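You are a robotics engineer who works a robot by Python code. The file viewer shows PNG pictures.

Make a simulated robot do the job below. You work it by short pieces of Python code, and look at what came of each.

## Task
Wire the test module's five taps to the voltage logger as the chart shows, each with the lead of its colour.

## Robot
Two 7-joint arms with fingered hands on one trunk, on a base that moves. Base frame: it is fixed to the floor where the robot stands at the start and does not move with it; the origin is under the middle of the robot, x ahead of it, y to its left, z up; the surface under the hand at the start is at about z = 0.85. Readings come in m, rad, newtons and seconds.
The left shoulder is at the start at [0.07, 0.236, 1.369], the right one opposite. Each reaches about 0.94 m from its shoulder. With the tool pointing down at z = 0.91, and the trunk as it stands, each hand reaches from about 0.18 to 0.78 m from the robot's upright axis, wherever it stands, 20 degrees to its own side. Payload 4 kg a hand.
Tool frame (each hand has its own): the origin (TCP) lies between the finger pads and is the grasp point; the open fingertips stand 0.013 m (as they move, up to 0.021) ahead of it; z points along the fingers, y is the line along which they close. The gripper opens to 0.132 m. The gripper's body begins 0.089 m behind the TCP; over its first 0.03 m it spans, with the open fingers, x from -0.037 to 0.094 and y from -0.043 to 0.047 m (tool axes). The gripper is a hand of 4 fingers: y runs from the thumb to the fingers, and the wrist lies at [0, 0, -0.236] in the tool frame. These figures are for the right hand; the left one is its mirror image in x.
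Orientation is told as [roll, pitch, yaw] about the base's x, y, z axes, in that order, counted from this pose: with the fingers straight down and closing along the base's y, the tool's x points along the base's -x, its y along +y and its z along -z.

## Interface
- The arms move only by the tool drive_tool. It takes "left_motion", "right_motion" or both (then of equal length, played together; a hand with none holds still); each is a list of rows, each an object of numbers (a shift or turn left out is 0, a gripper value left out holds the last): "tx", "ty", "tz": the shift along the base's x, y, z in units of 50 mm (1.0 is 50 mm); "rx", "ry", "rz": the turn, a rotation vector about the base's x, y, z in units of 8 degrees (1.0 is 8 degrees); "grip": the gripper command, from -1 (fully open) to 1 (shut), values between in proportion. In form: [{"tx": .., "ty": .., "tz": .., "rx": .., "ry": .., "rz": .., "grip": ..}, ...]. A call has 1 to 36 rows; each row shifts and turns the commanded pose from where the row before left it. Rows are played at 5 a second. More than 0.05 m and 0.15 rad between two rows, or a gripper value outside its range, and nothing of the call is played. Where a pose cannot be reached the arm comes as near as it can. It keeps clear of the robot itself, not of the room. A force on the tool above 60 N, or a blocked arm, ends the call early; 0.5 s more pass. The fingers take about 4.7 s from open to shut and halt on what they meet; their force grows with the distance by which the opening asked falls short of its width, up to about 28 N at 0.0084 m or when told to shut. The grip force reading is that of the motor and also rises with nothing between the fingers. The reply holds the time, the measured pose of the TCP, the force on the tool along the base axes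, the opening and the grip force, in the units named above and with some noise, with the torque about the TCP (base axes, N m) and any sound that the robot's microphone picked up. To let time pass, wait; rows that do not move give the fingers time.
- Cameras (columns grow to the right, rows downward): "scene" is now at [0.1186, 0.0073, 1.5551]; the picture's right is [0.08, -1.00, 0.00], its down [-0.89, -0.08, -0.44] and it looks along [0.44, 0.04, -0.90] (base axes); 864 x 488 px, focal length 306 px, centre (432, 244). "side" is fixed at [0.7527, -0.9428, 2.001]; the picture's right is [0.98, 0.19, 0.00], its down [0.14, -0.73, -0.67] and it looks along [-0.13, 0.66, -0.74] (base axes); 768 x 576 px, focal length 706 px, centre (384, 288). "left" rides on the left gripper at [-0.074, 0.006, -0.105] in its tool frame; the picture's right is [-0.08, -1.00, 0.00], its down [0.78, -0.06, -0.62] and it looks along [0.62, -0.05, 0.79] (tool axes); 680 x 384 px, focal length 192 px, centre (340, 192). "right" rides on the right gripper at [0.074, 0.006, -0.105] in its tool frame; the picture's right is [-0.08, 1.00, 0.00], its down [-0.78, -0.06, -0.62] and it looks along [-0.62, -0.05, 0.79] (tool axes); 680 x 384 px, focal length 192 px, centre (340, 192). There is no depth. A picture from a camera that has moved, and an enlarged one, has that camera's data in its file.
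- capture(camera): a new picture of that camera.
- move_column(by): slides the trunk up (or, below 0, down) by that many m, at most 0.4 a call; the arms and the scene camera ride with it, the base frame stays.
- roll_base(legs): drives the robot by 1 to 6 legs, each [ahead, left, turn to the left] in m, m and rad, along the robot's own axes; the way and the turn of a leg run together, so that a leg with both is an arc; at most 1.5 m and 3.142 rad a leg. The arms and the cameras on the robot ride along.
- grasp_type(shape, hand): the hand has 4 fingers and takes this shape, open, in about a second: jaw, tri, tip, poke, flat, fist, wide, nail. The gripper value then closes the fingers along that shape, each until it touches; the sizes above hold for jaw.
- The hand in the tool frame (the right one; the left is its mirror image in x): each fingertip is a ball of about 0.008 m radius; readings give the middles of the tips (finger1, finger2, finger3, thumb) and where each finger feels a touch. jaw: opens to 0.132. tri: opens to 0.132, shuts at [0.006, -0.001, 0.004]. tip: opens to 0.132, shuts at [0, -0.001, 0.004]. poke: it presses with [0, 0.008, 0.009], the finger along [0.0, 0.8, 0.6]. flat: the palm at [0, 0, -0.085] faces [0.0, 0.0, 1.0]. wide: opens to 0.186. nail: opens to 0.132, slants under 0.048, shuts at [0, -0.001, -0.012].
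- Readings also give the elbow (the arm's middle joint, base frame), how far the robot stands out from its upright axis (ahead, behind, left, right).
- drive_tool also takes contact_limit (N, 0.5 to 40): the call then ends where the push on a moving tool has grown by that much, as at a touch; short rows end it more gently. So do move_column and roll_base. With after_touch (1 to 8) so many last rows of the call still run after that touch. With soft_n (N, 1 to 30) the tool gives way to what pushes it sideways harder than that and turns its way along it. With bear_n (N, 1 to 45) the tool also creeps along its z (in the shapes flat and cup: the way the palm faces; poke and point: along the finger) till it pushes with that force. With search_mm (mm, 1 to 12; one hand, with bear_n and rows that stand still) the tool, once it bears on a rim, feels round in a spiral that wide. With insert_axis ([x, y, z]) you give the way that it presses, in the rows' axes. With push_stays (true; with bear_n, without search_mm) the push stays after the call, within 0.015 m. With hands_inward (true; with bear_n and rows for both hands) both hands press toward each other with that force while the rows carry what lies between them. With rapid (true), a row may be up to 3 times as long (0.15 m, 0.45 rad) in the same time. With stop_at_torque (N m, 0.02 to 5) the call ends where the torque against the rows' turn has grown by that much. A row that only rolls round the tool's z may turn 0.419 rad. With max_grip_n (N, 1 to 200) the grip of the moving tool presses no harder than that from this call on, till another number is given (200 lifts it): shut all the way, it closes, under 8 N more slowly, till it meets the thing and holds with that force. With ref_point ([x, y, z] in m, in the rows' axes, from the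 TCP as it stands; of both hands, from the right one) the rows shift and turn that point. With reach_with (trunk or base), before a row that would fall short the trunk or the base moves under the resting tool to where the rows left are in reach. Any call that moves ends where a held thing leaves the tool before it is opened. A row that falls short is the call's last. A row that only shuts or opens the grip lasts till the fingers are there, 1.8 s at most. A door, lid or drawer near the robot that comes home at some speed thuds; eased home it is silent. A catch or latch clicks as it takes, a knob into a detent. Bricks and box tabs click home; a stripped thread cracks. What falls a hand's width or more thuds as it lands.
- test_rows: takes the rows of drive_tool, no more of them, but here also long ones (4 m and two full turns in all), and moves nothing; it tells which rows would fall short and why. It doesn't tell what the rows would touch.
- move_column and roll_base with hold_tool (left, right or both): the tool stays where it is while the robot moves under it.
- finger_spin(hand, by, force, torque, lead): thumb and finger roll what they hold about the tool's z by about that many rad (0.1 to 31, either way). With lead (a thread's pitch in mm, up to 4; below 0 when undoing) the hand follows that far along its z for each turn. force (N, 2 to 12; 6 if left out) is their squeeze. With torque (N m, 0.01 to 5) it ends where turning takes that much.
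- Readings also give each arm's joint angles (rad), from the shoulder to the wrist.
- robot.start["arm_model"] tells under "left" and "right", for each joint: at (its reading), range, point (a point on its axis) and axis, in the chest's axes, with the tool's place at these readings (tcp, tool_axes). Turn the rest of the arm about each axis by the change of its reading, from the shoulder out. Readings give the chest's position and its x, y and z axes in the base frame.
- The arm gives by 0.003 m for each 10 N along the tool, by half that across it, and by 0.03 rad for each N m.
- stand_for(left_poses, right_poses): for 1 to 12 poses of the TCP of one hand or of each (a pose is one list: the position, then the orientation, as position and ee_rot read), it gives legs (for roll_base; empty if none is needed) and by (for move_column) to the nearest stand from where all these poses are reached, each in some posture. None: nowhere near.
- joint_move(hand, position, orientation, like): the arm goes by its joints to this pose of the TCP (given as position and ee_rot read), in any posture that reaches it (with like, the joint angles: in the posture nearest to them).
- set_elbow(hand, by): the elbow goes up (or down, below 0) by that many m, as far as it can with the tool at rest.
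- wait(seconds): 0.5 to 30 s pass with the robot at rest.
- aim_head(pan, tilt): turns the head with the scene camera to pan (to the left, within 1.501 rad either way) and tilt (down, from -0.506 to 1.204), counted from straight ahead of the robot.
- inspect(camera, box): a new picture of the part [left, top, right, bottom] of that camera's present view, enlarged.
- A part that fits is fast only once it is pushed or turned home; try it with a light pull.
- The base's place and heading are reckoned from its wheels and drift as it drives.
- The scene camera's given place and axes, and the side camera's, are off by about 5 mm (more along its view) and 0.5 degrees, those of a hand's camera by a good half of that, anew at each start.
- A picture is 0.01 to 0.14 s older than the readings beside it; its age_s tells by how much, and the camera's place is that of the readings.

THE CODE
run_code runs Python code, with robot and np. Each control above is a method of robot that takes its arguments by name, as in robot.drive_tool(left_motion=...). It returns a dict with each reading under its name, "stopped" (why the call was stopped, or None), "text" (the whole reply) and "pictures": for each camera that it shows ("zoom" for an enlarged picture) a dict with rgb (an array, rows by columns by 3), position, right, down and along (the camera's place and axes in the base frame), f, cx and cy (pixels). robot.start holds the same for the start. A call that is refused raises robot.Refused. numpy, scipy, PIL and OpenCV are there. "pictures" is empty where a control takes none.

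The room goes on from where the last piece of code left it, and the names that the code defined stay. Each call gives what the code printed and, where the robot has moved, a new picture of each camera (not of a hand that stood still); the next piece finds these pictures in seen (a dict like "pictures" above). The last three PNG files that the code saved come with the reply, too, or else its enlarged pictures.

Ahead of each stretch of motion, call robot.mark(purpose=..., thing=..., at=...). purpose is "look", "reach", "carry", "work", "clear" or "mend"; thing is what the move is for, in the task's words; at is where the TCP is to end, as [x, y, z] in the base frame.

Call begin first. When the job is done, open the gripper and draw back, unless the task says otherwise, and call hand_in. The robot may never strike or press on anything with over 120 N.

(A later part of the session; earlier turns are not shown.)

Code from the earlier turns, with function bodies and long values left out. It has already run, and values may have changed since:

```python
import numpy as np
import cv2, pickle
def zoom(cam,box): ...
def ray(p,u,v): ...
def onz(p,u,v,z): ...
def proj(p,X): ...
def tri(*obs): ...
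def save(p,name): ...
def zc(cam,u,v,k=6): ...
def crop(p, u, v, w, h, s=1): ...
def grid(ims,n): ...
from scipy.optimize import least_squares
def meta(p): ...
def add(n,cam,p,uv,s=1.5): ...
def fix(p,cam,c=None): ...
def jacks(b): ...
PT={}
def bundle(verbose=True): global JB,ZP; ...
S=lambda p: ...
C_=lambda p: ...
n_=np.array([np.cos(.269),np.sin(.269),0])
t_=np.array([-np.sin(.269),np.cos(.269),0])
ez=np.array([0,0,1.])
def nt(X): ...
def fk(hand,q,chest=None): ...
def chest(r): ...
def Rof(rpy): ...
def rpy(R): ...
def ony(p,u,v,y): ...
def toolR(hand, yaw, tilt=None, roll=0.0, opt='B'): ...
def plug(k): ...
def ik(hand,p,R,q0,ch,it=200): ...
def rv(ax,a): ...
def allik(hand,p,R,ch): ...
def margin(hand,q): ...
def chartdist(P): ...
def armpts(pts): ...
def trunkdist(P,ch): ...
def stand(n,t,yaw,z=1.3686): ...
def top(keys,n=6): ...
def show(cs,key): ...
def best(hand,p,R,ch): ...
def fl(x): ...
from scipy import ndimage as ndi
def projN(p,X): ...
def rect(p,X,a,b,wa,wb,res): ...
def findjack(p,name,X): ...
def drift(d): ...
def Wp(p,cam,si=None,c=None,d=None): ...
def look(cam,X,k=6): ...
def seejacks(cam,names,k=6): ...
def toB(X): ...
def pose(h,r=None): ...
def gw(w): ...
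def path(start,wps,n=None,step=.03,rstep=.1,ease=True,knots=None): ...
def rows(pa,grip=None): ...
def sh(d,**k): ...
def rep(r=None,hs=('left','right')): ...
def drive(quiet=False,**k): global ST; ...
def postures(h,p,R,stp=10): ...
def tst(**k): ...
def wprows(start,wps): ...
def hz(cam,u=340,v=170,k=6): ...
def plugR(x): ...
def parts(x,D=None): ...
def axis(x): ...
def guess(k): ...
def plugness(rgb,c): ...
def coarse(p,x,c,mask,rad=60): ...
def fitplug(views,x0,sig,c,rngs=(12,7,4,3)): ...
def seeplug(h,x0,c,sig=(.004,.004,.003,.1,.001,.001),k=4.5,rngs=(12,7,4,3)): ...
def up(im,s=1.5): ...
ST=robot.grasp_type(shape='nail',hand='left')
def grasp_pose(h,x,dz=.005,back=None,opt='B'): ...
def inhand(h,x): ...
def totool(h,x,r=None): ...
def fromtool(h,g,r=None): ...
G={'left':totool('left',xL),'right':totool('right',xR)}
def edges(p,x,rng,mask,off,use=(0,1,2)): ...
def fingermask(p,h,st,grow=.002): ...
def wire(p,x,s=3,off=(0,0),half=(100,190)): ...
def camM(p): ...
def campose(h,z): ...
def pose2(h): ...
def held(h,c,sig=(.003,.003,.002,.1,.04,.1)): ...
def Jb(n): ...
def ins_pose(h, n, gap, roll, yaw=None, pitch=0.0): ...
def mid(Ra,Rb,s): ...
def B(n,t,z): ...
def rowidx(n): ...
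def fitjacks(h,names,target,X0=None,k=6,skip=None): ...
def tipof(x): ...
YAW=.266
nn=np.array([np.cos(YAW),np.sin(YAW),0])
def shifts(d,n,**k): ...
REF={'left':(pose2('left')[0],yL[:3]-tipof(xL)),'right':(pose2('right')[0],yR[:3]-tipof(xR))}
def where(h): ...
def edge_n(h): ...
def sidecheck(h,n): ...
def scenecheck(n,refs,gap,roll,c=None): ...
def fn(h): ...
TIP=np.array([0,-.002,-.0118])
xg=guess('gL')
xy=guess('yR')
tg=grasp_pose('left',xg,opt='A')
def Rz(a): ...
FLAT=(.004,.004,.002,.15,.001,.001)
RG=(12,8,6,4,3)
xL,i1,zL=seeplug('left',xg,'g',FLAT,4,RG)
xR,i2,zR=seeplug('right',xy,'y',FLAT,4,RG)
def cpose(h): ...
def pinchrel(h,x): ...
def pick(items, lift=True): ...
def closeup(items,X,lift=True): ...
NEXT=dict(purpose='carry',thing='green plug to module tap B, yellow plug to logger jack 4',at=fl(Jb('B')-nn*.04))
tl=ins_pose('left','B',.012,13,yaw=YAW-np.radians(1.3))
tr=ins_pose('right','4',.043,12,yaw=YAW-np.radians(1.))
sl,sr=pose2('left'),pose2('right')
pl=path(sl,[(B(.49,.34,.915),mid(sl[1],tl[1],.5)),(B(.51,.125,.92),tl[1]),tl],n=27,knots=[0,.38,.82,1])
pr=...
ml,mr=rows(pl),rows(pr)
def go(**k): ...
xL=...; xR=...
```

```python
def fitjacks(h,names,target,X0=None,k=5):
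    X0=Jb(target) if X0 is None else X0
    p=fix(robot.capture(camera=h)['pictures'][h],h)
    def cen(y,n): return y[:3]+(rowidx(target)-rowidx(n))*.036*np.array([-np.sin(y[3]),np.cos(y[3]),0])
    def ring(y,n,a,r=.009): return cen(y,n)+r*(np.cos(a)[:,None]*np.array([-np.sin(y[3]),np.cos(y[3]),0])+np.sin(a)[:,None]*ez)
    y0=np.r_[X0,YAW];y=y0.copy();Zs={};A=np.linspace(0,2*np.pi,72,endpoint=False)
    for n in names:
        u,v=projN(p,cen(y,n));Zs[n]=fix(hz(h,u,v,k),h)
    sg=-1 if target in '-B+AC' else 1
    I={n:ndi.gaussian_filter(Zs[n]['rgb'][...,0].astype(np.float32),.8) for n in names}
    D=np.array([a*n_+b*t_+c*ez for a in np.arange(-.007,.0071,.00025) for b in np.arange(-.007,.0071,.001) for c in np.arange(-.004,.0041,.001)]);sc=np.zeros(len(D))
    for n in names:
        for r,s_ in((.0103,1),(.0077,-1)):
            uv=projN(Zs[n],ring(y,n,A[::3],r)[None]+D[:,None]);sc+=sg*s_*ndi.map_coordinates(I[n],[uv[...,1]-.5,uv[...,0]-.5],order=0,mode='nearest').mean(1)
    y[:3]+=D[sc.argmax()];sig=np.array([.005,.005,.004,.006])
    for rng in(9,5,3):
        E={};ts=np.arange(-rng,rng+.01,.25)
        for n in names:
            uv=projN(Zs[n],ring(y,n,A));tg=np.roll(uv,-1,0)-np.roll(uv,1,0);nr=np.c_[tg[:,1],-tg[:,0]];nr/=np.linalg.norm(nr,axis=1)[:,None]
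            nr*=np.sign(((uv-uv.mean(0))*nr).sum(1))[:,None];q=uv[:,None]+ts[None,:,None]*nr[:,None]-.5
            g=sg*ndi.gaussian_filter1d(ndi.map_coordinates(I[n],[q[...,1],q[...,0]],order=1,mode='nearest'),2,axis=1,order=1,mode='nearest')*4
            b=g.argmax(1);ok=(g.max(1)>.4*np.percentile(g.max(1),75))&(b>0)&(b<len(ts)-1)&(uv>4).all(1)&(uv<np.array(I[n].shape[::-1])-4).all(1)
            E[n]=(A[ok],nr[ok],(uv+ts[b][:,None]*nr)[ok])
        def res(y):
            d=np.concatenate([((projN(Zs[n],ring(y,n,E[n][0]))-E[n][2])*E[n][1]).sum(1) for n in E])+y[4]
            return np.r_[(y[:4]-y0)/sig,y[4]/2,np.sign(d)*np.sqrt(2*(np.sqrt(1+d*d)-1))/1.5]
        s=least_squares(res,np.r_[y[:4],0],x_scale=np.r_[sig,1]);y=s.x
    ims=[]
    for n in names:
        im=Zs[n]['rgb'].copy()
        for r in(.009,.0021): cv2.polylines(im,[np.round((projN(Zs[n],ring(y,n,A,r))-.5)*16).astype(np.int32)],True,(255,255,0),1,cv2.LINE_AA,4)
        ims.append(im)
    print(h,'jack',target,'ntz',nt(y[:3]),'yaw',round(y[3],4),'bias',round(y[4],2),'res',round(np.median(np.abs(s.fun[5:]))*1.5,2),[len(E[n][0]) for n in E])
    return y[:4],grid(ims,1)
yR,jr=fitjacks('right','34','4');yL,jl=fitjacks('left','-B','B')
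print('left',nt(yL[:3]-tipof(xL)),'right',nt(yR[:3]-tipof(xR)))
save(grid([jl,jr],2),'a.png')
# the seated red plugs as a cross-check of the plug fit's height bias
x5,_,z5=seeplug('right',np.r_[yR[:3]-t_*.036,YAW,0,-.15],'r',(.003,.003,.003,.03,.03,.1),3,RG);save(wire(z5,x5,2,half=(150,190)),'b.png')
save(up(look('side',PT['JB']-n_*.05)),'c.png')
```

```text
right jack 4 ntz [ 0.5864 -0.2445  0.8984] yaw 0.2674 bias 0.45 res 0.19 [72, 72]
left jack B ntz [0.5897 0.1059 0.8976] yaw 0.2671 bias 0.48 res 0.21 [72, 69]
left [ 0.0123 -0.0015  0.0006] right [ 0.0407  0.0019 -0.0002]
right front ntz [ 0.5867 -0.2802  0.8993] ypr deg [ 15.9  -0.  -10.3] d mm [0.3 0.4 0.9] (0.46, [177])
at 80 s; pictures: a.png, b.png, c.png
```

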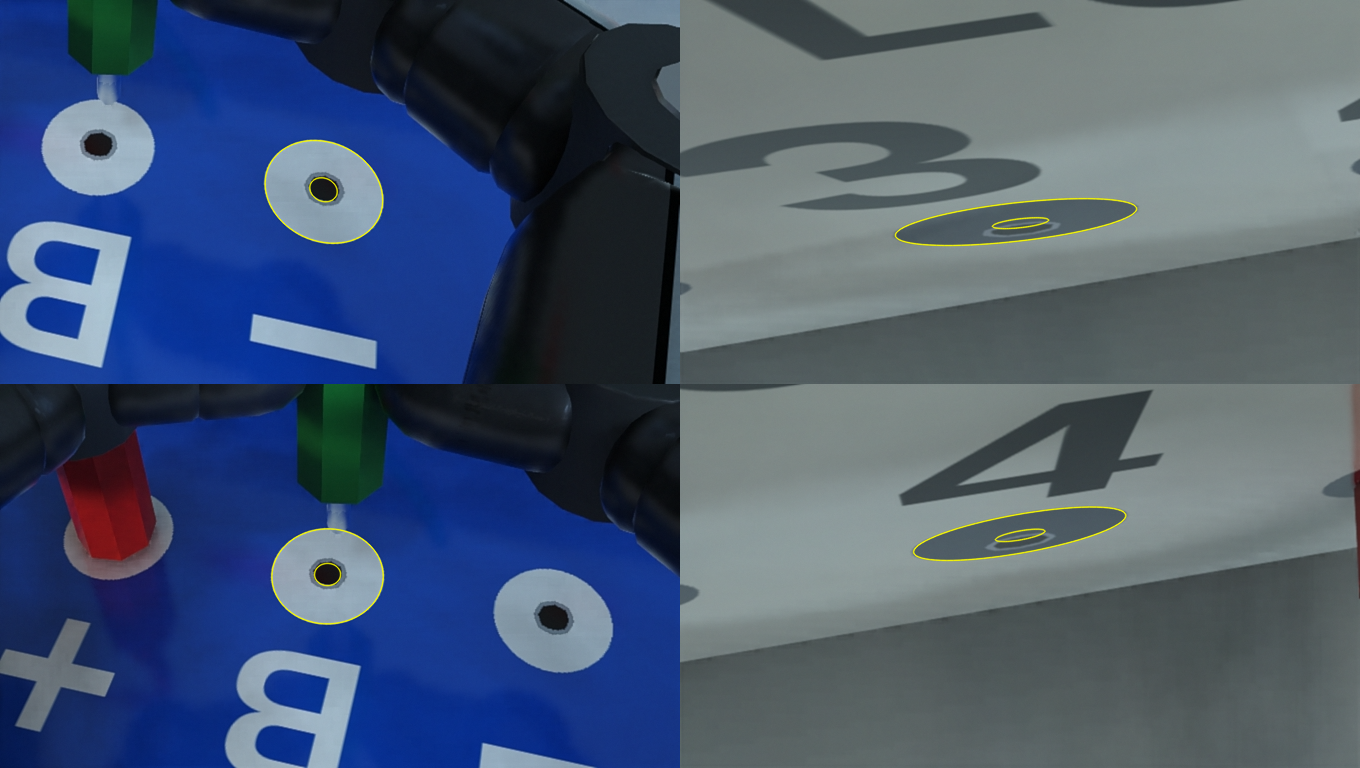

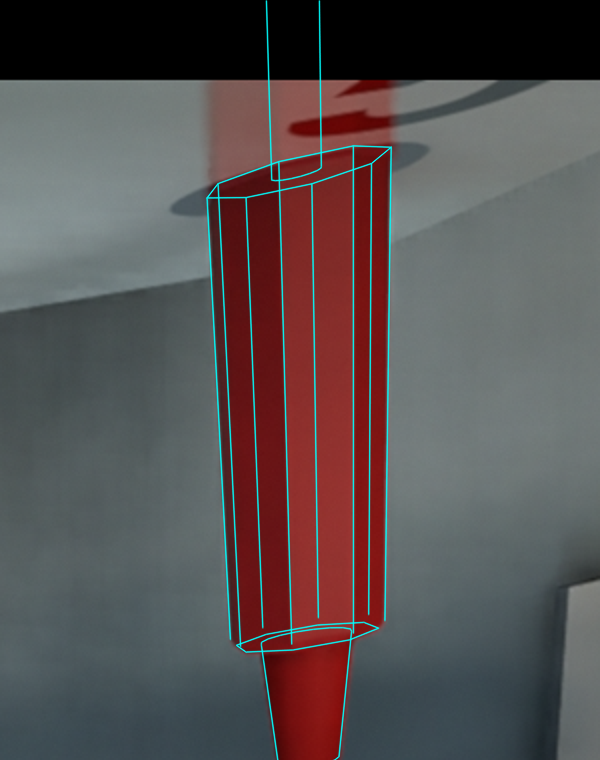

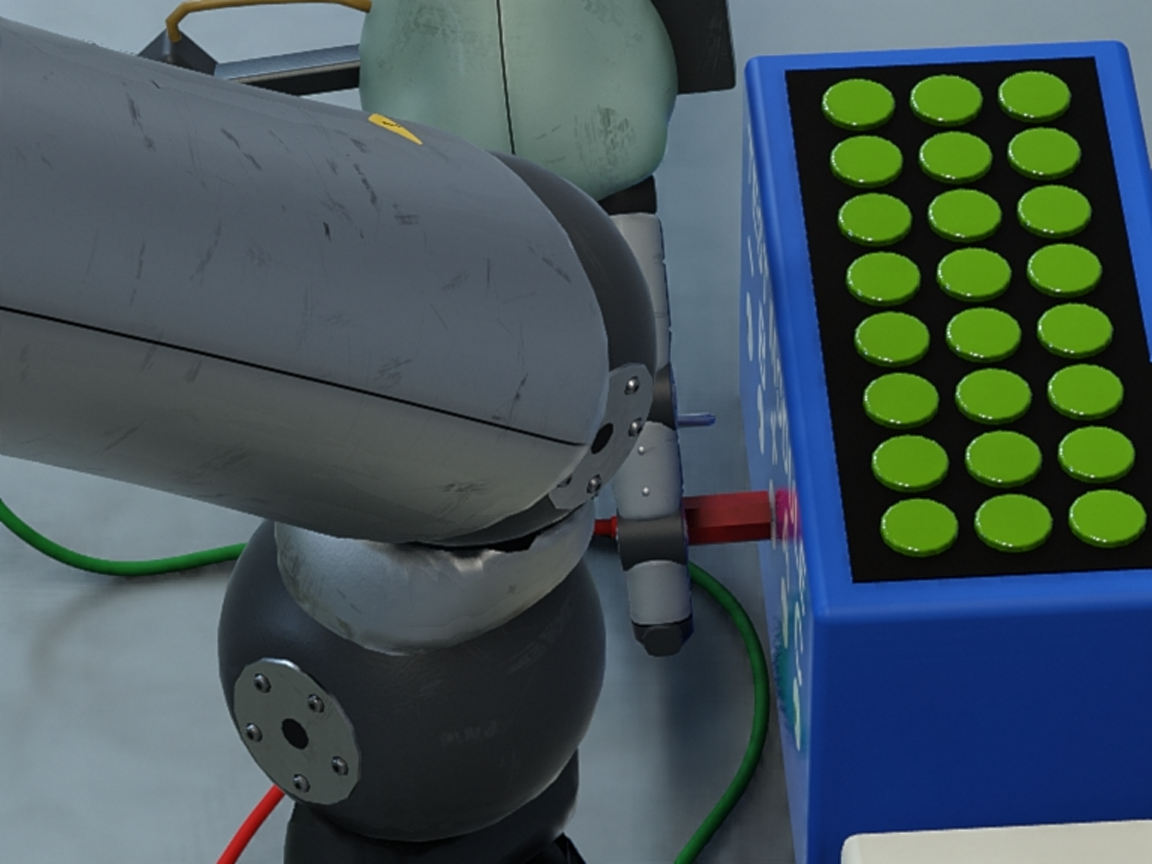

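```python
YAW=.267;nn=np.array([np.cos(YAW),np.sin(YAW),0])
def approach(items,gap=.003,n=4):
    mo={}
    for h,(x,y) in items.items():
        d=y[:3]-tipof(x);REF[h]=(pose2(h)[0],d);mo[h+'_motion']=shifts(d-nn*gap+ez*.0003*np.linalg.norm(d)/.04,n)
    drive(**mo);return {h:where(h) for h in items}
robot.mark(purpose='work',thing='green plug into module tap B, yellow plug into logger jack 4',at=fl(pose('left')[0]+nn*.026))
E_=approach({'left':(xL,yL),'right':(xR,yR)})
a=held('left','g');xL=a[0];yL,jl=fitjacks('left','-B','B');print('left',nt(yL[:3]-tipof(xL)))
save(grid([sidecheck('left','B'),sidecheck('right','4')],2),'a.png');save(up(jl[384:],2),'b.png');save(scenecheck('4','12',.003,9),'c.png')
```

```text
t 81.2 stopped: None ['left_touch: [-, [0.0005, 0.0056, -0.011], -, [0.0001, -0.0088, -0.0122]]', 'right_touch: [-, [-0.0004, 0.0046, -0.0109], -, [-0.0005, -0.0066, -0.012]]', "left joints allow a turn about the tool's z of: [4.363, -3.665]", "right joints allow a turn about the tool's z of: [6.283, -0.873]"]
  left ntz [0.5514 0.1065 0.8888] rpy [ 0.223  0.115 -2.929] F(ntz) [0.3 0.7 0. ] T [-0.03, 0.0, -0.02] w 0.007 gf 7.8
      q [ 1.17  0.39 -1.79  1.42 -0.88 -0.28  0.93] marg 0.59 elbow [0.42 0.41 1.31] chart 0.495 tips [-0.0002, 0.0101, -0.0113] [-0.0004, -0.0157, -0.0136]
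  right ntz [ 0.5484 -0.2448  0.8912] rpy [ 0.202  0.09  -2.934] F(ntz) [ 0.4  0.4 -0.6] T [0.02, 0.01, 0.03] w 0.007 gf 8.3
      q [ 1.41  0.57 -2.17  1.38 -0.96 -0.22 -2.29] marg 0.39 elbow [ 0.36 -0.32  1.38] chart 0.138 tips [-0.0003, 0.01, -0.011] [0.0003, -0.015, -0.0133]
left pin tip from hole mouth (n,t,z) mm [-2.7  1.4 -1.7]
right pin tip from hole mouth (n,t,z) mm [-1.9  1.1 -0.4]
left front ntz [0.5742 0.1076 0.8967] ypr deg [ 14.    0.9 -11.9] d mm [ 0.6 -0.  -0.3] (0.23, [87])
   in tool: front [ 0.0233 -0.0022 -0.0055] axis [ 0.9944 -0.0551  0.0903] pinch in plug mm [-23.7   1.2   4.1]
left jack B ntz [0.5895 0.1061 0.8971] yaw 0.2676 bias 0.48 res 0.2 [72, 61]
left [ 0.0013 -0.0012  0.0002]
[[-0.6493  1.3289]
 [-0.3305  1.4843]]
px per mm n,t,z [array([-0.362 , -1.8441]), array([-2.1339, -0.0107]), array([ 0.7835, -1.0838])]
at 81 s; pictures: scene, right, left, side, a.png, b.png, c.png
```

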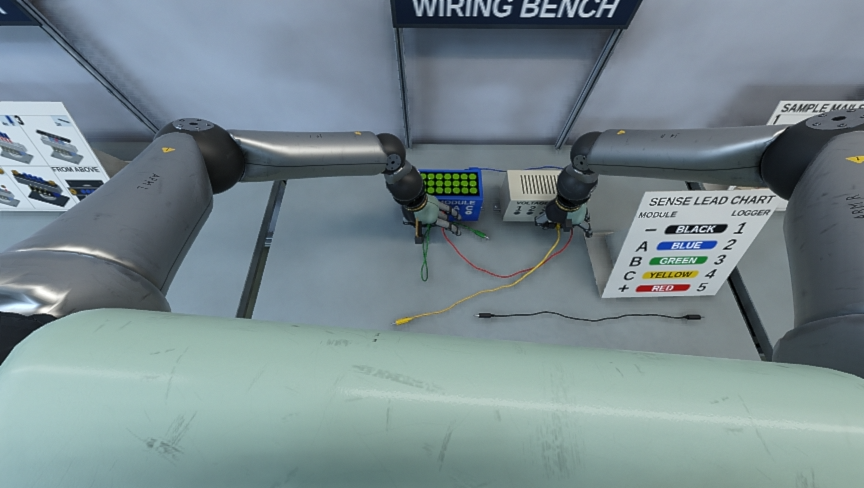

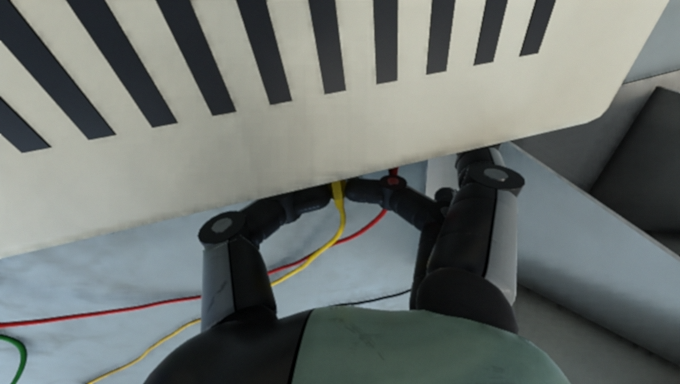

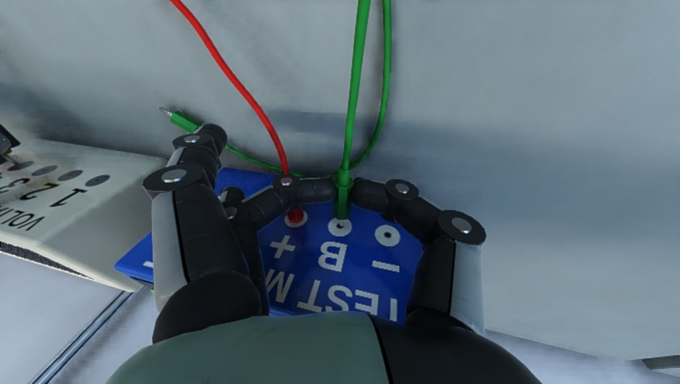

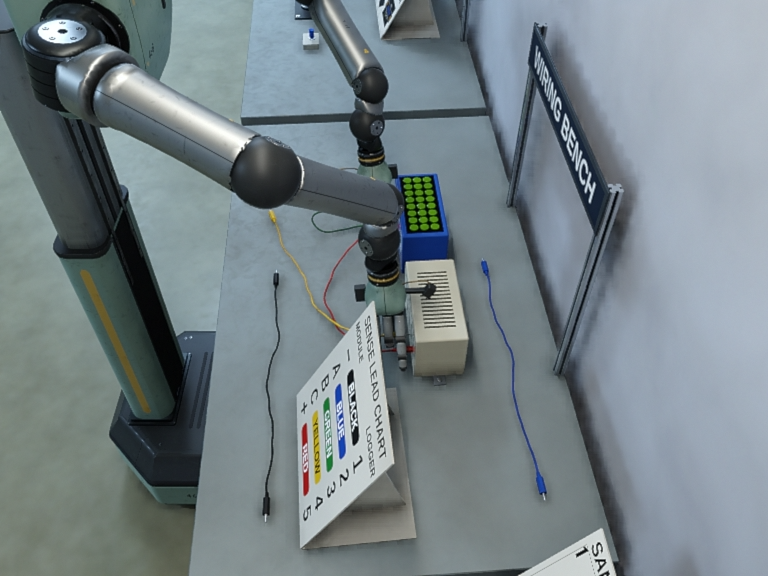

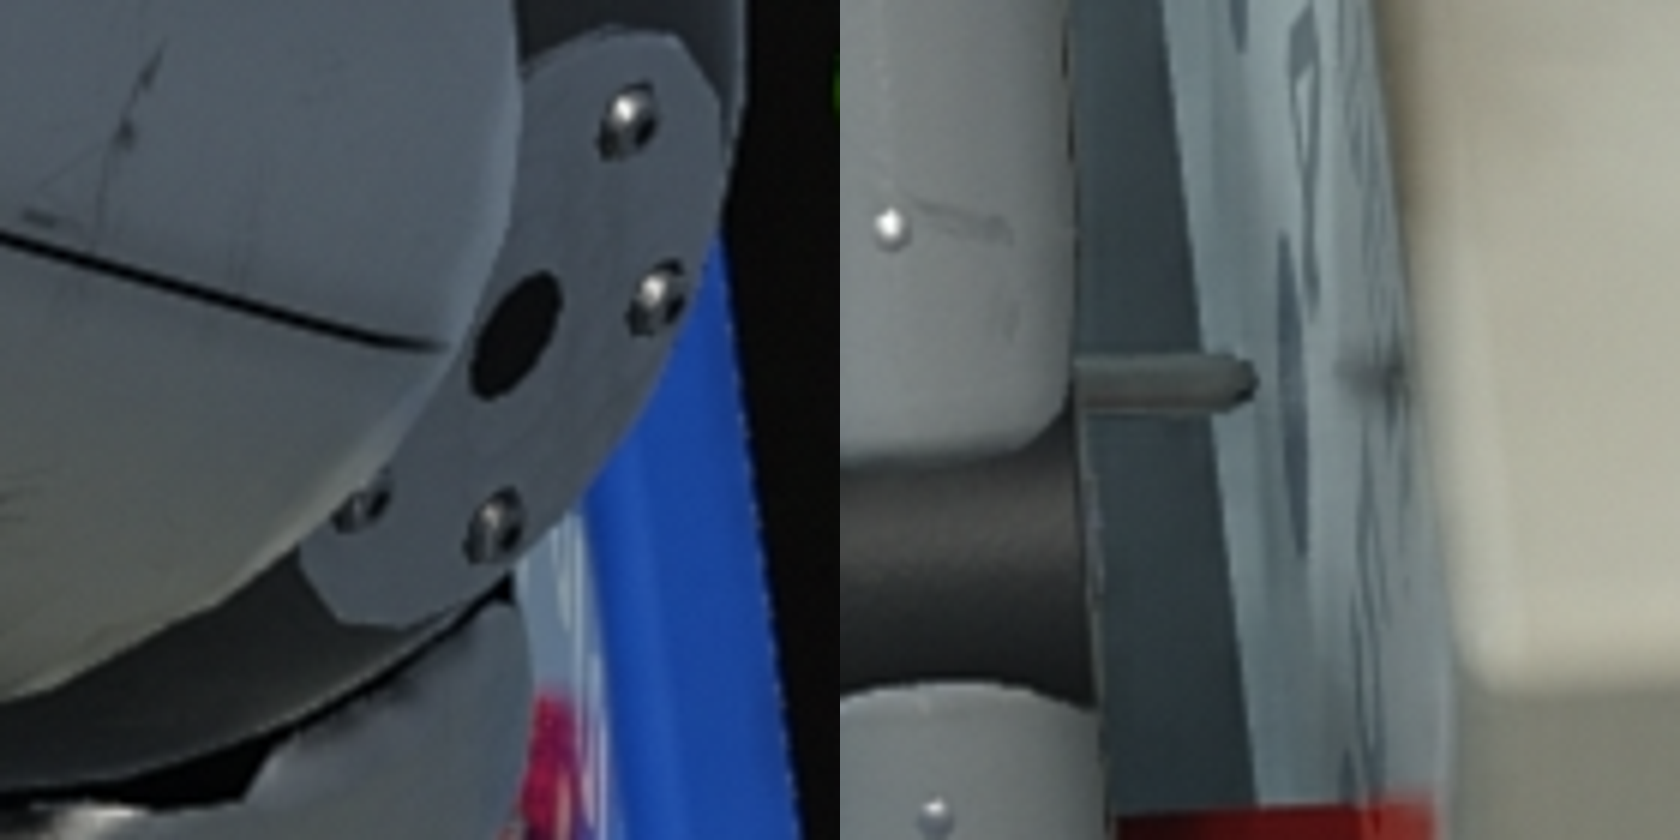

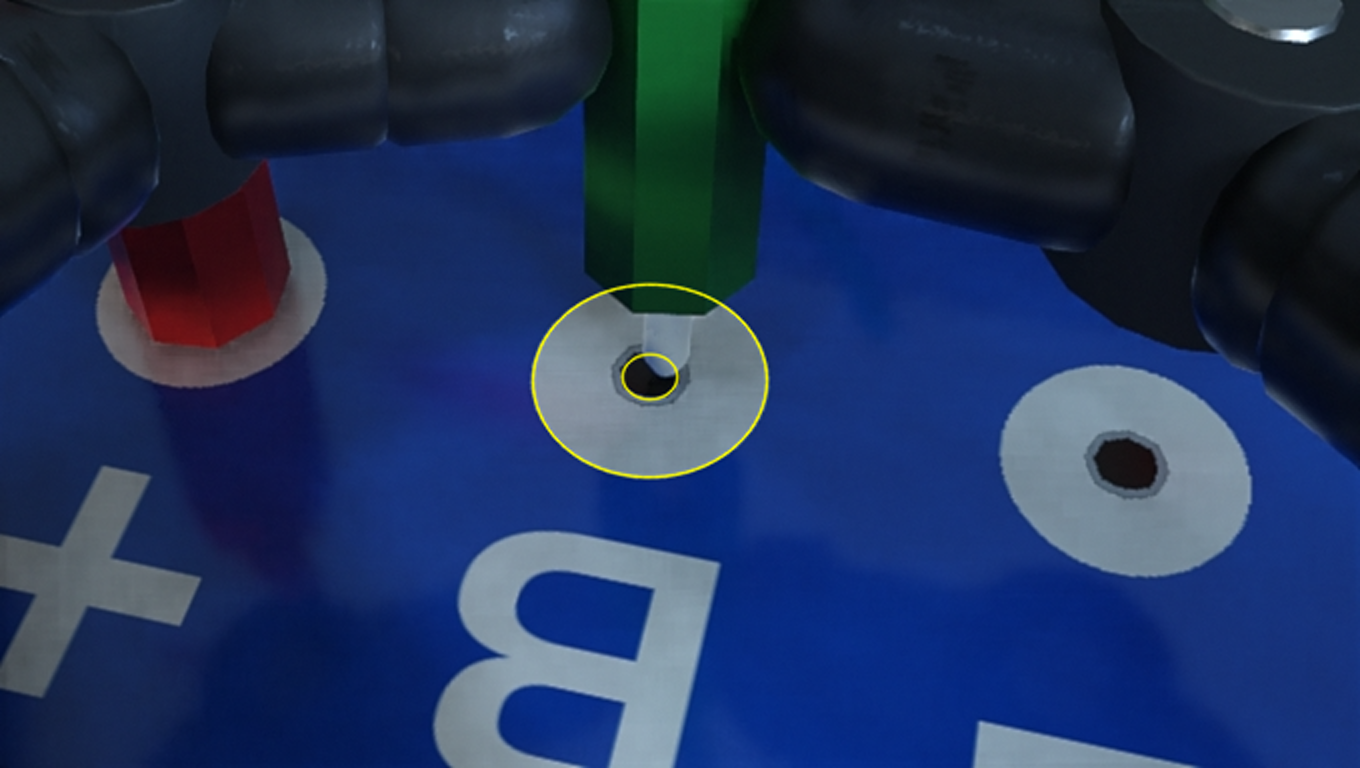

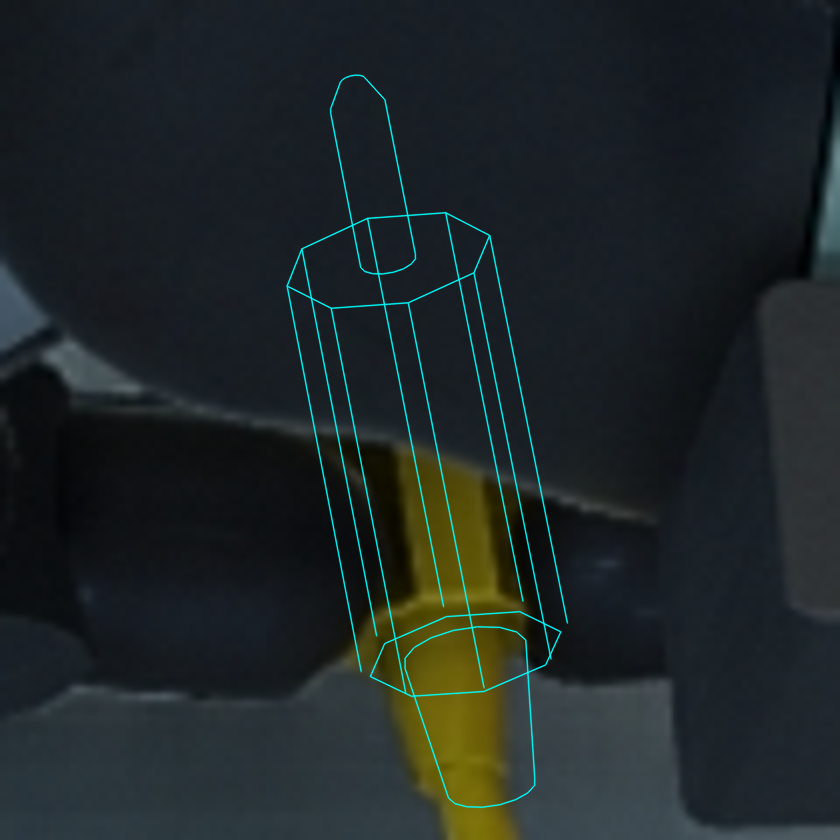

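```python
drive(left_motion=[sh(-t_*.0013+ez*.0003)]+[sh(nn*.0013)]*4,right_motion=[sh(-t_*.0007-ez*.0003)]+[sh(nn*.0014)]*4,contact_limit=5.5);where('left');where('right')
save(grid([sidecheck('right','4')],1),'a.png');save(up(hz('left',335,215,4),2),'b.png')
```

```text
t 82.6 stopped: None ['left_touch: [-, [0.0001, 0.005, -0.0115], -, [0.0007, -0.0082, -0.0125]]', 'right_touch: [-, [0.0, 0.0049, -0.0116], -, [-0.0007, -0.0073, -0.0125]]', "left joints allow a turn about the tool's z of: [4.363, -3.665]", "right joints allow a turn about the tool's z of: [6.283, -0.873]"]
  left ntz [0.5556 0.1039 0.8903] rpy [ 0.223  0.115 -2.929] F(ntz) [-1.3  0.2 -0.8] T [-0.02, -0.04, 0.03] w 0.007 gf 7.5
      q [ 1.19  0.38 -1.81  1.4  -0.87 -0.26  0.94] marg 0.6 elbow [0.42 0.41 1.32] chart 0.493 tips [-0.0002, 0.0101, -0.0113] [-0.0004, -0.0157, -0.0136]
  right ntz [ 0.552  -0.2458  0.8914] rpy [ 0.202  0.092 -2.932] F(ntz) [0.1 0.1 1.2] T [-0.01, 0.0, 0.0] w 0.007 gf 8.2
      q [ 1.41  0.56 -2.17  1.36 -0.96 -0.21 -2.29] marg 0.39 elbow [ 0.36 -0.32  1.38] chart 0.137 tips [-0.0003, 0.01, -0.011] [0.0003, -0.015, -0.0133]
left pin tip from hole mouth (n,t,z) mm [ 2.2 -0.8 -0.8]
right pin tip from hole mouth (n,t,z) mm [ 2.2  0.4 -0.7]
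at 83 s; pictures: scene, right, left, side, a.png, b.png
```

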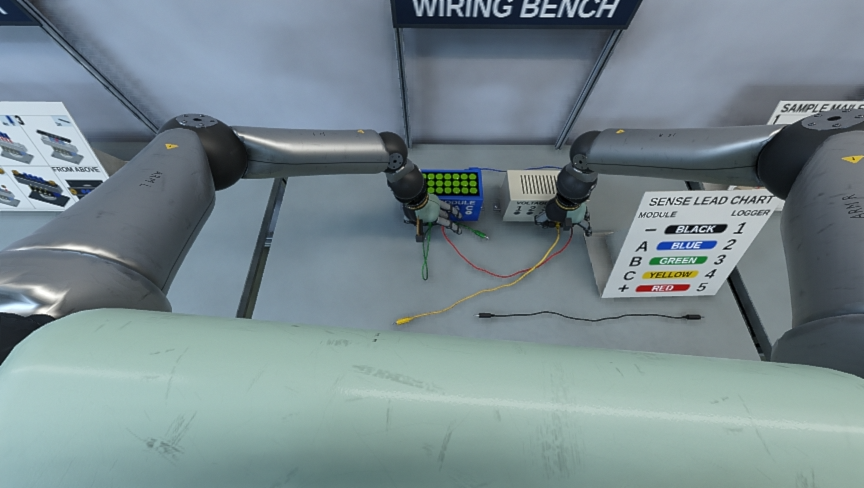

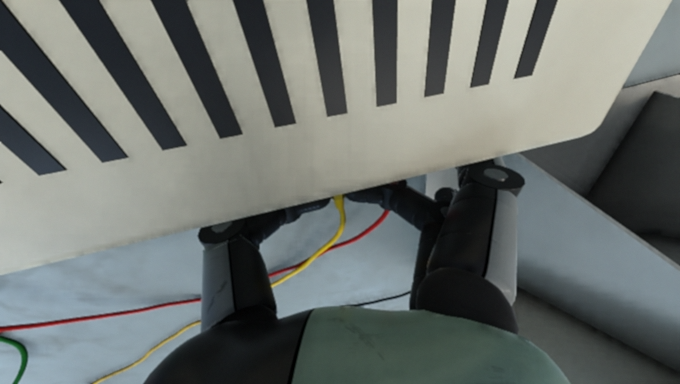

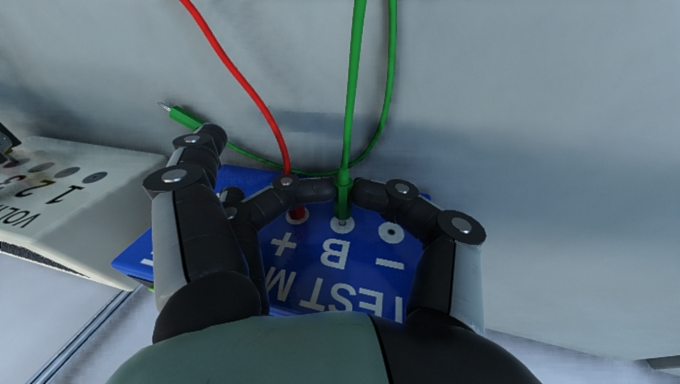

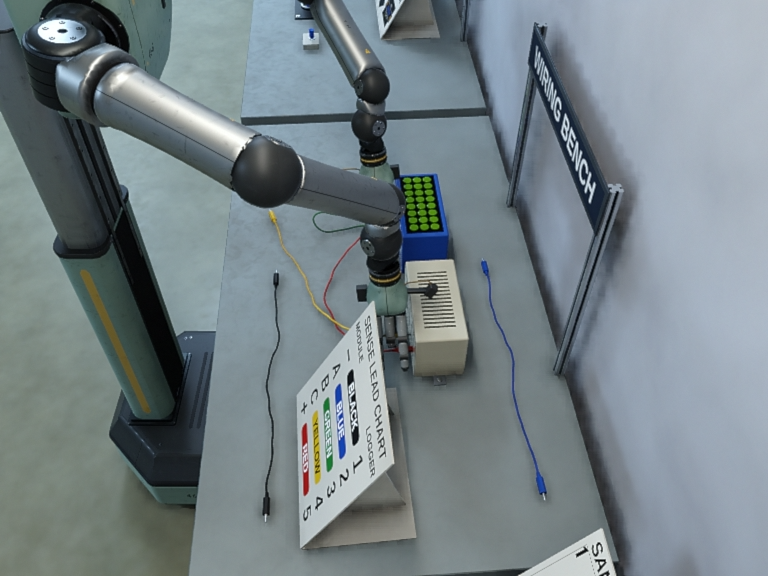

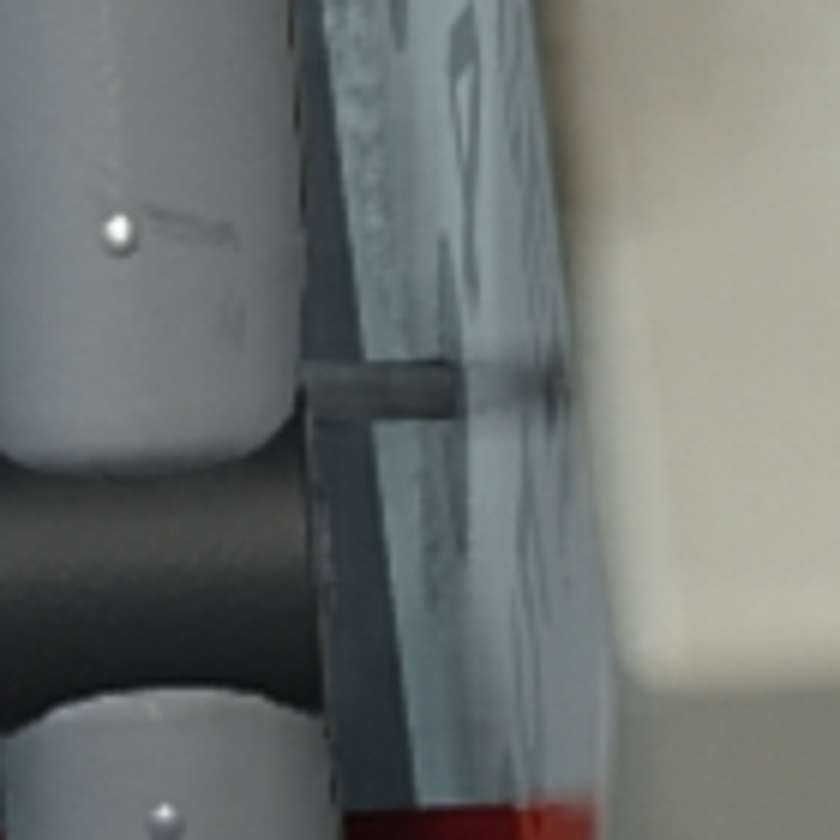

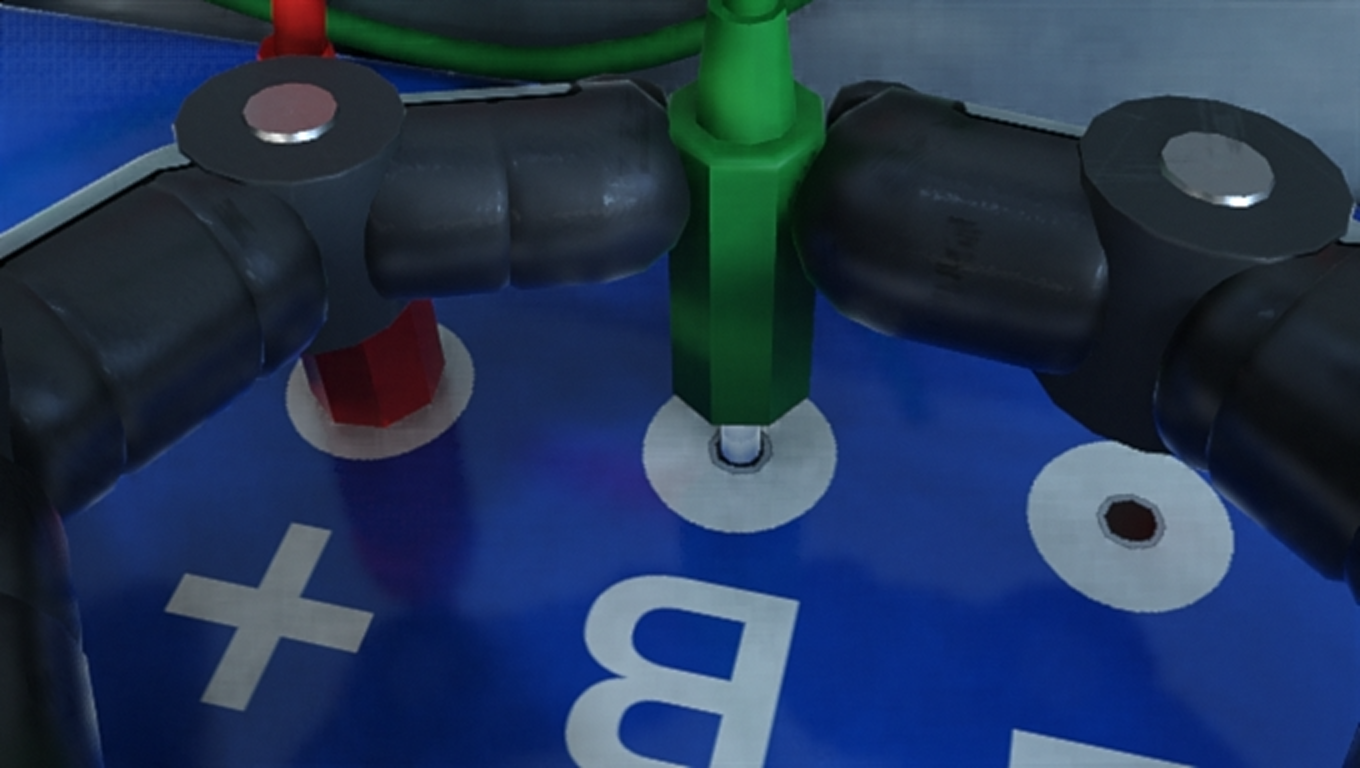

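```python
def press(h,depth):
    d=.014-depth+.0047
    drive(**{h+'_motion':[sh(nn*.001,grip=1)]+[sh(nn*(d-.001)/7)]*7+[{},{}]},contact_limit=18,max_grip_n=14);where(h)
    return 'snap' in ST['text']
def pull(hs):
    drive(**{h+'_motion':[sh(-nn*(.003+max(0,-fn(h))*.0005)/3)]*3+[{},{}] for h in hs})
    for h in hs: where(h)
okL=press('left',.0026);okR=press('right',.0022)
if okL and okR: pull(['left','right'])
save(up(hz('left',335,215,4),2),'b.png')
```

```text
t 84.8 stopped: None ['left_mean force: [-11.44, -1.66, 2.4]', 'left_touch: [-, [-0.0007, 0.0044, -0.0109], [0.0308, 0.0759, 0.0037], [-0.0002, -0.0073, -0.0122]]', 'right_mean force: [-0.07, -0.33, 0.49]', 'right_touch: [-, [-0.0003, 0.0048, -0.0114], -, [0.0002, -0.0068, -0.0117]]', "left joints allow a turn about the tool's z of: [4.363, -3.665]", 'heard: snap']
  left ntz [0.5671 0.105  0.8911] rpy [ 0.225  0.108 -2.938] F(ntz) [-11.4   1.3   2. ] T [0.0, -0.12, -0.08] w 0.0063 gf 13.4
      q [ 1.19  0.36 -1.81  1.34 -0.87 -0.22  0.9 ] marg 0.59 elbow [0.42 0.4  1.32] chart 0.495 tips [-0.0002, 0.0101, -0.0113] [-0.0009, -0.0139, -0.0131]
left pin tip from hole mouth (n,t,z) mm [12.7  0.3 -0.1]
t 87.0 stopped: None ['left_mean force: [-10.86, -0.8, 1.5]', 'left_touch: [-, [-0.0006, 0.0063, -0.0103], [0.0298, 0.0762, 0.0026], [0.0003, -0.0064, -0.0118]]', 'right_mean force: [-10.95, -1.68, 2.12]', 'right_touch: [-, [0.0, 0.0053, -0.0105], -, [-0.0001, -0.0071, -0.0123]]', "right joints allow a turn about the tool's z of: [6.283, -0.873]", 'heard: snap']
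  right ntz [ 0.5636 -0.2461  0.8918] rpy [ 0.205  0.09  -2.932] F(ntz) [-10.1   0.6   2.9] T [-0.03, -0.12, 0.04] w 0.0057 gf 14.0
      q [ 1.4   0.52 -2.17  1.29 -0.96 -0.17 -2.32] marg 0.39 elbow [ 0.36 -0.31  1.38] chart 0.14 tips [-0.0003, 0.01, -0.011] [0.0003, -0.0144, -0.0126]
right pin tip from hole mouth (n,t,z) mm [13.5  0.4 -0.1]
t 88.1 stopped: None ['left_mean force: [1.34, 0.45, 0.66]', 'left_touch: [-, [-0.0001, 0.0048, -0.0108], [0.0298, 0.077, 0.0038], [-0.0004, -0.0074, -0.0123]]', 'right_mean force: [0.91, -0.48, 2.27]', 'right_touch: [-, [0.0001, 0.0046, -0.0106], -, [-0.0003, -0.0071, -0.0119]]', "left joints allow a turn about the tool's z of: [4.363, -3.665]", "right joints allow a turn about the tool's z of: [6.283, -0.873]"]
  left ntz [0.5667 0.1048 0.891 ] rpy [ 0.223  0.112 -2.932] F(ntz) [ 2.3 -0.1  0.3] T [0.02, 0.02, -0.06] w 0.0058 gf 14.2
      q [ 1.19  0.37 -1.81  1.36 -0.87 -0.23  0.92] marg 0.59 elbow [0.42 0.4  1.32] chart 0.492 tips [-0.0002, 0.0101, -0.0113] [-0.0009, -0.0139, -0.0131]
  right ntz [ 0.5625 -0.2469  0.8904] rpy [ 0.204  0.095 -2.931] F(ntz) [ 0.8 -0.2  1.8] T [-0.03, 0.02, -0.02] w 0.0056 gf 13.3
      q [ 1.4   0.54 -2.17  1.32 -0.96 -0.19 -2.31] marg 0.4 elbow [ 0.36 -0.32  1.38] chart 0.138 tips [-0.0003, 0.01, -0.011] [0.0003, -0.0144, -0.0126]
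left pin tip from hole mouth (n,t,z) mm [12.1 -0.1 -0.3]
right pin tip from hole mouth (n,t,z) mm [11.8  0.5 -1.5]
at 88 s; pictures: scene, right, left, side, b.png
```

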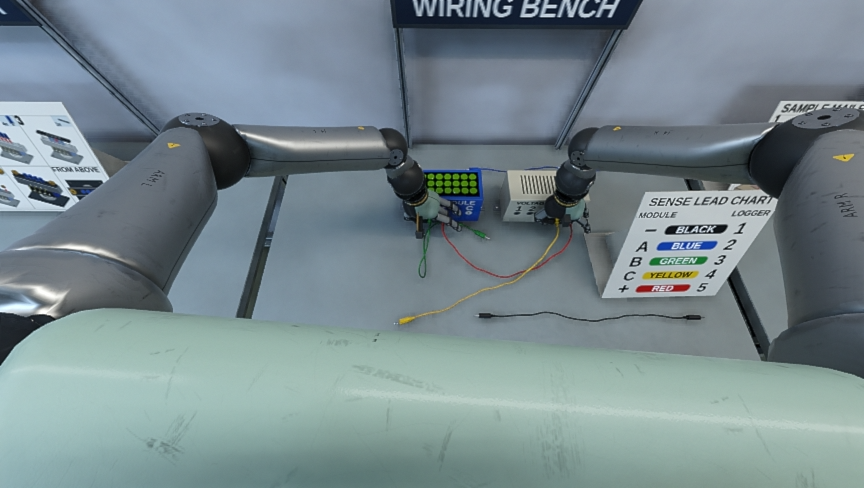

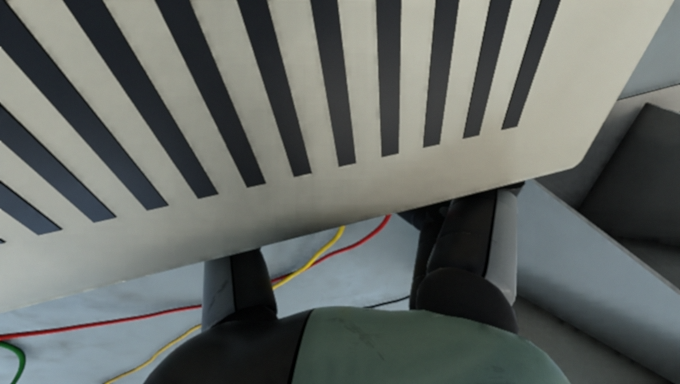

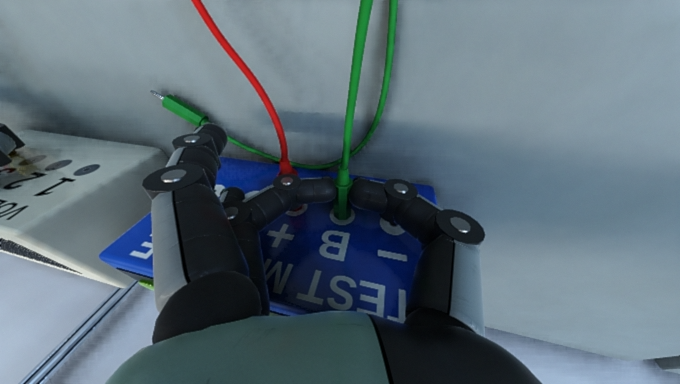

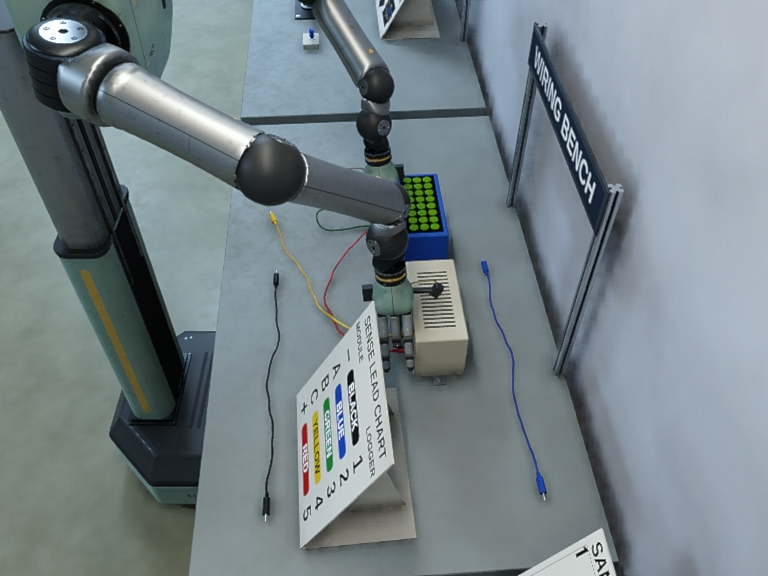

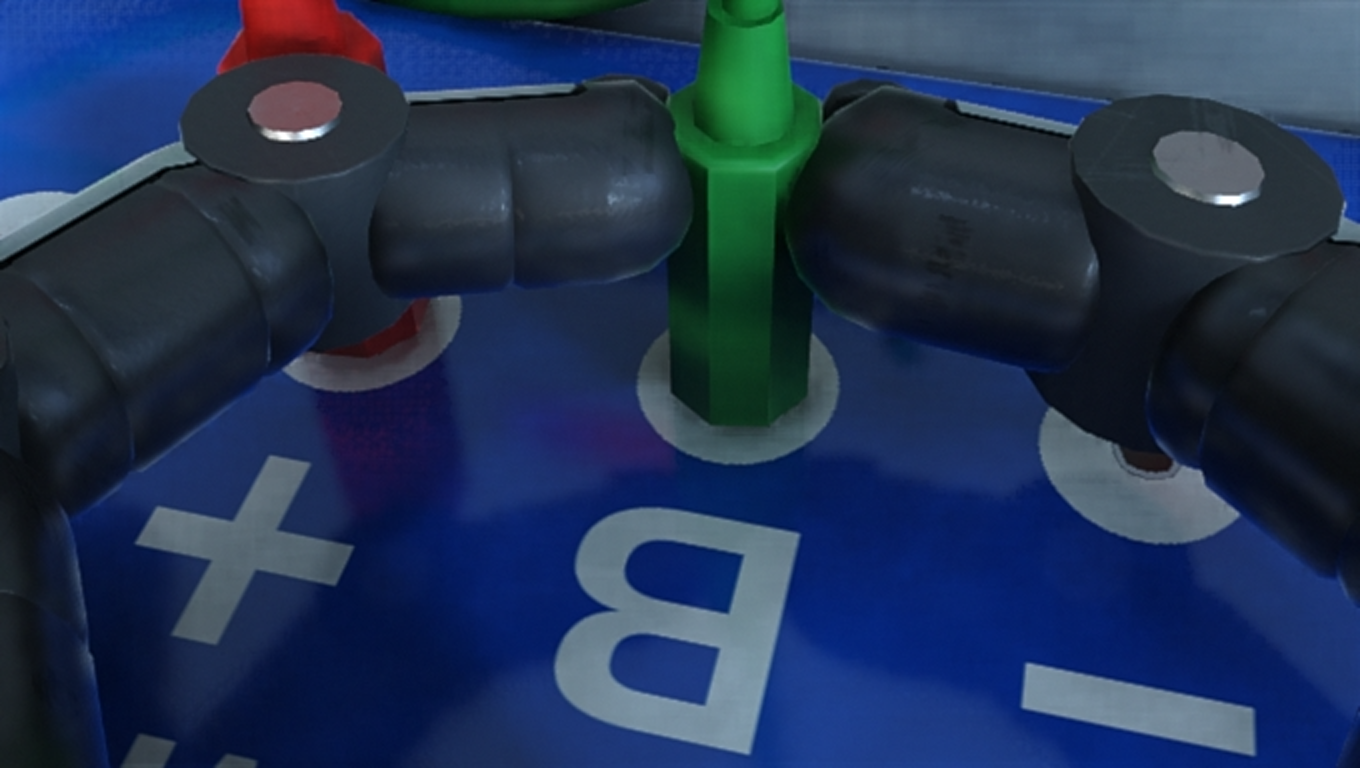

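```python
drive(left_motion=[sh(-nn*.0013),{},{}],right_motion=[sh(-nn*.0015),{},{}]);where('left');where('right')
def scene_plug(c,uv_tip,uv_boot,cam='scene',k=6):
    p=fix(robot.capture(camera=cam)['pictures'][cam],cam);a=onz(p,*uv_tip,.854);b=onz(p,*uv_boot,.854);d=(a-b)/np.linalg.norm(a-b)
    x0=np.r_[(a+b)/2+d*.013,np.arctan2(d[1],d[0]),0,0];z=fix(zc(cam,*projN(p,(a+b)/2),k),cam)
    x,ims,inf=fitplug([(z,None,.01)],x0,(.01,.01,.0002,.3,.001,.001),c,(8,6,4,3));print(cam,c,'front',nt(x[:3]),'yaw',np.degrees(x[3]),inf[:2])
    return x,wire(z,x,4,half=(100,100))
xg,im=scene_plug('g',(491,239),(470,230));xg2,im2=scene_plug('g',(150,90),(214,129),'left',4)
save(grid([im,im2],2),'a.png');save(up(zoom('scene',[390,190,600,330])),'b.png')
```

```text
t 88.8 stopped: None ['left_mean force: [3.28, 1.34, 1.42]', 'left_touch: [-, [-0.0006, 0.0048, -0.0108], [0.0301, 0.0769, 0.0032], [-0.0002, -0.008, -0.0123]]', 'right_mean force: [4.54, 0.22, 1.15]', 'right_touch: [-, [-0.0004, 0.005, -0.0104], -, [0.0007, -0.0061, -0.0113]]', "left joints allow a turn about the tool's z of: [4.363, -3.665]", "right joints allow a turn about the tool's z of: [6.283, -0.873]"]
  left ntz [0.5666 0.1048 0.8907] rpy [ 0.223  0.112 -2.93 ] F(ntz) [4.  1.1 1.3] T [-0.02, 0.05, -0.02] w 0.0058 gf 13.9
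      q [ 1.19  0.37 -1.8   1.36 -0.87 -0.24  0.92] marg 0.59 elbow [0.42 0.41 1.32] chart 0.492 tips [-0.0002, 0.0101, -0.0113] [-0.0009, -0.0139, -0.0131]
  right ntz [ 0.5622 -0.2467  0.8907] rpy [ 0.205  0.097 -2.935] F(ntz) [ 4.6 -1.2  0.4] T [-0.03, 0.07, -0.02] w 0.0053 gf 14.1
      q [ 1.41  0.54 -2.17  1.33 -0.96 -0.2  -2.31] marg 0.4 elbow [ 0.36 -0.32  1.38] chart 0.139 tips [-0.0003, 0.01, -0.011] [0.0003, -0.0144, -0.0126]
left pin tip from hole mouth (n,t,z) mm [12.  -0.2 -0.6]
right pin tip from hole mouth (n,t,z) mm [11.4  0.7 -1.1]
scene g front [ 0.5383 -0.0493  0.854 ] yaw -105.3512890383184 (0.47, [55])
left g front [ 0.5368 -0.0507  0.8539] yaw -105.90619208601302 (0.23, [143])
at 89 s; pictures: scene, side, a.png, b.png
```

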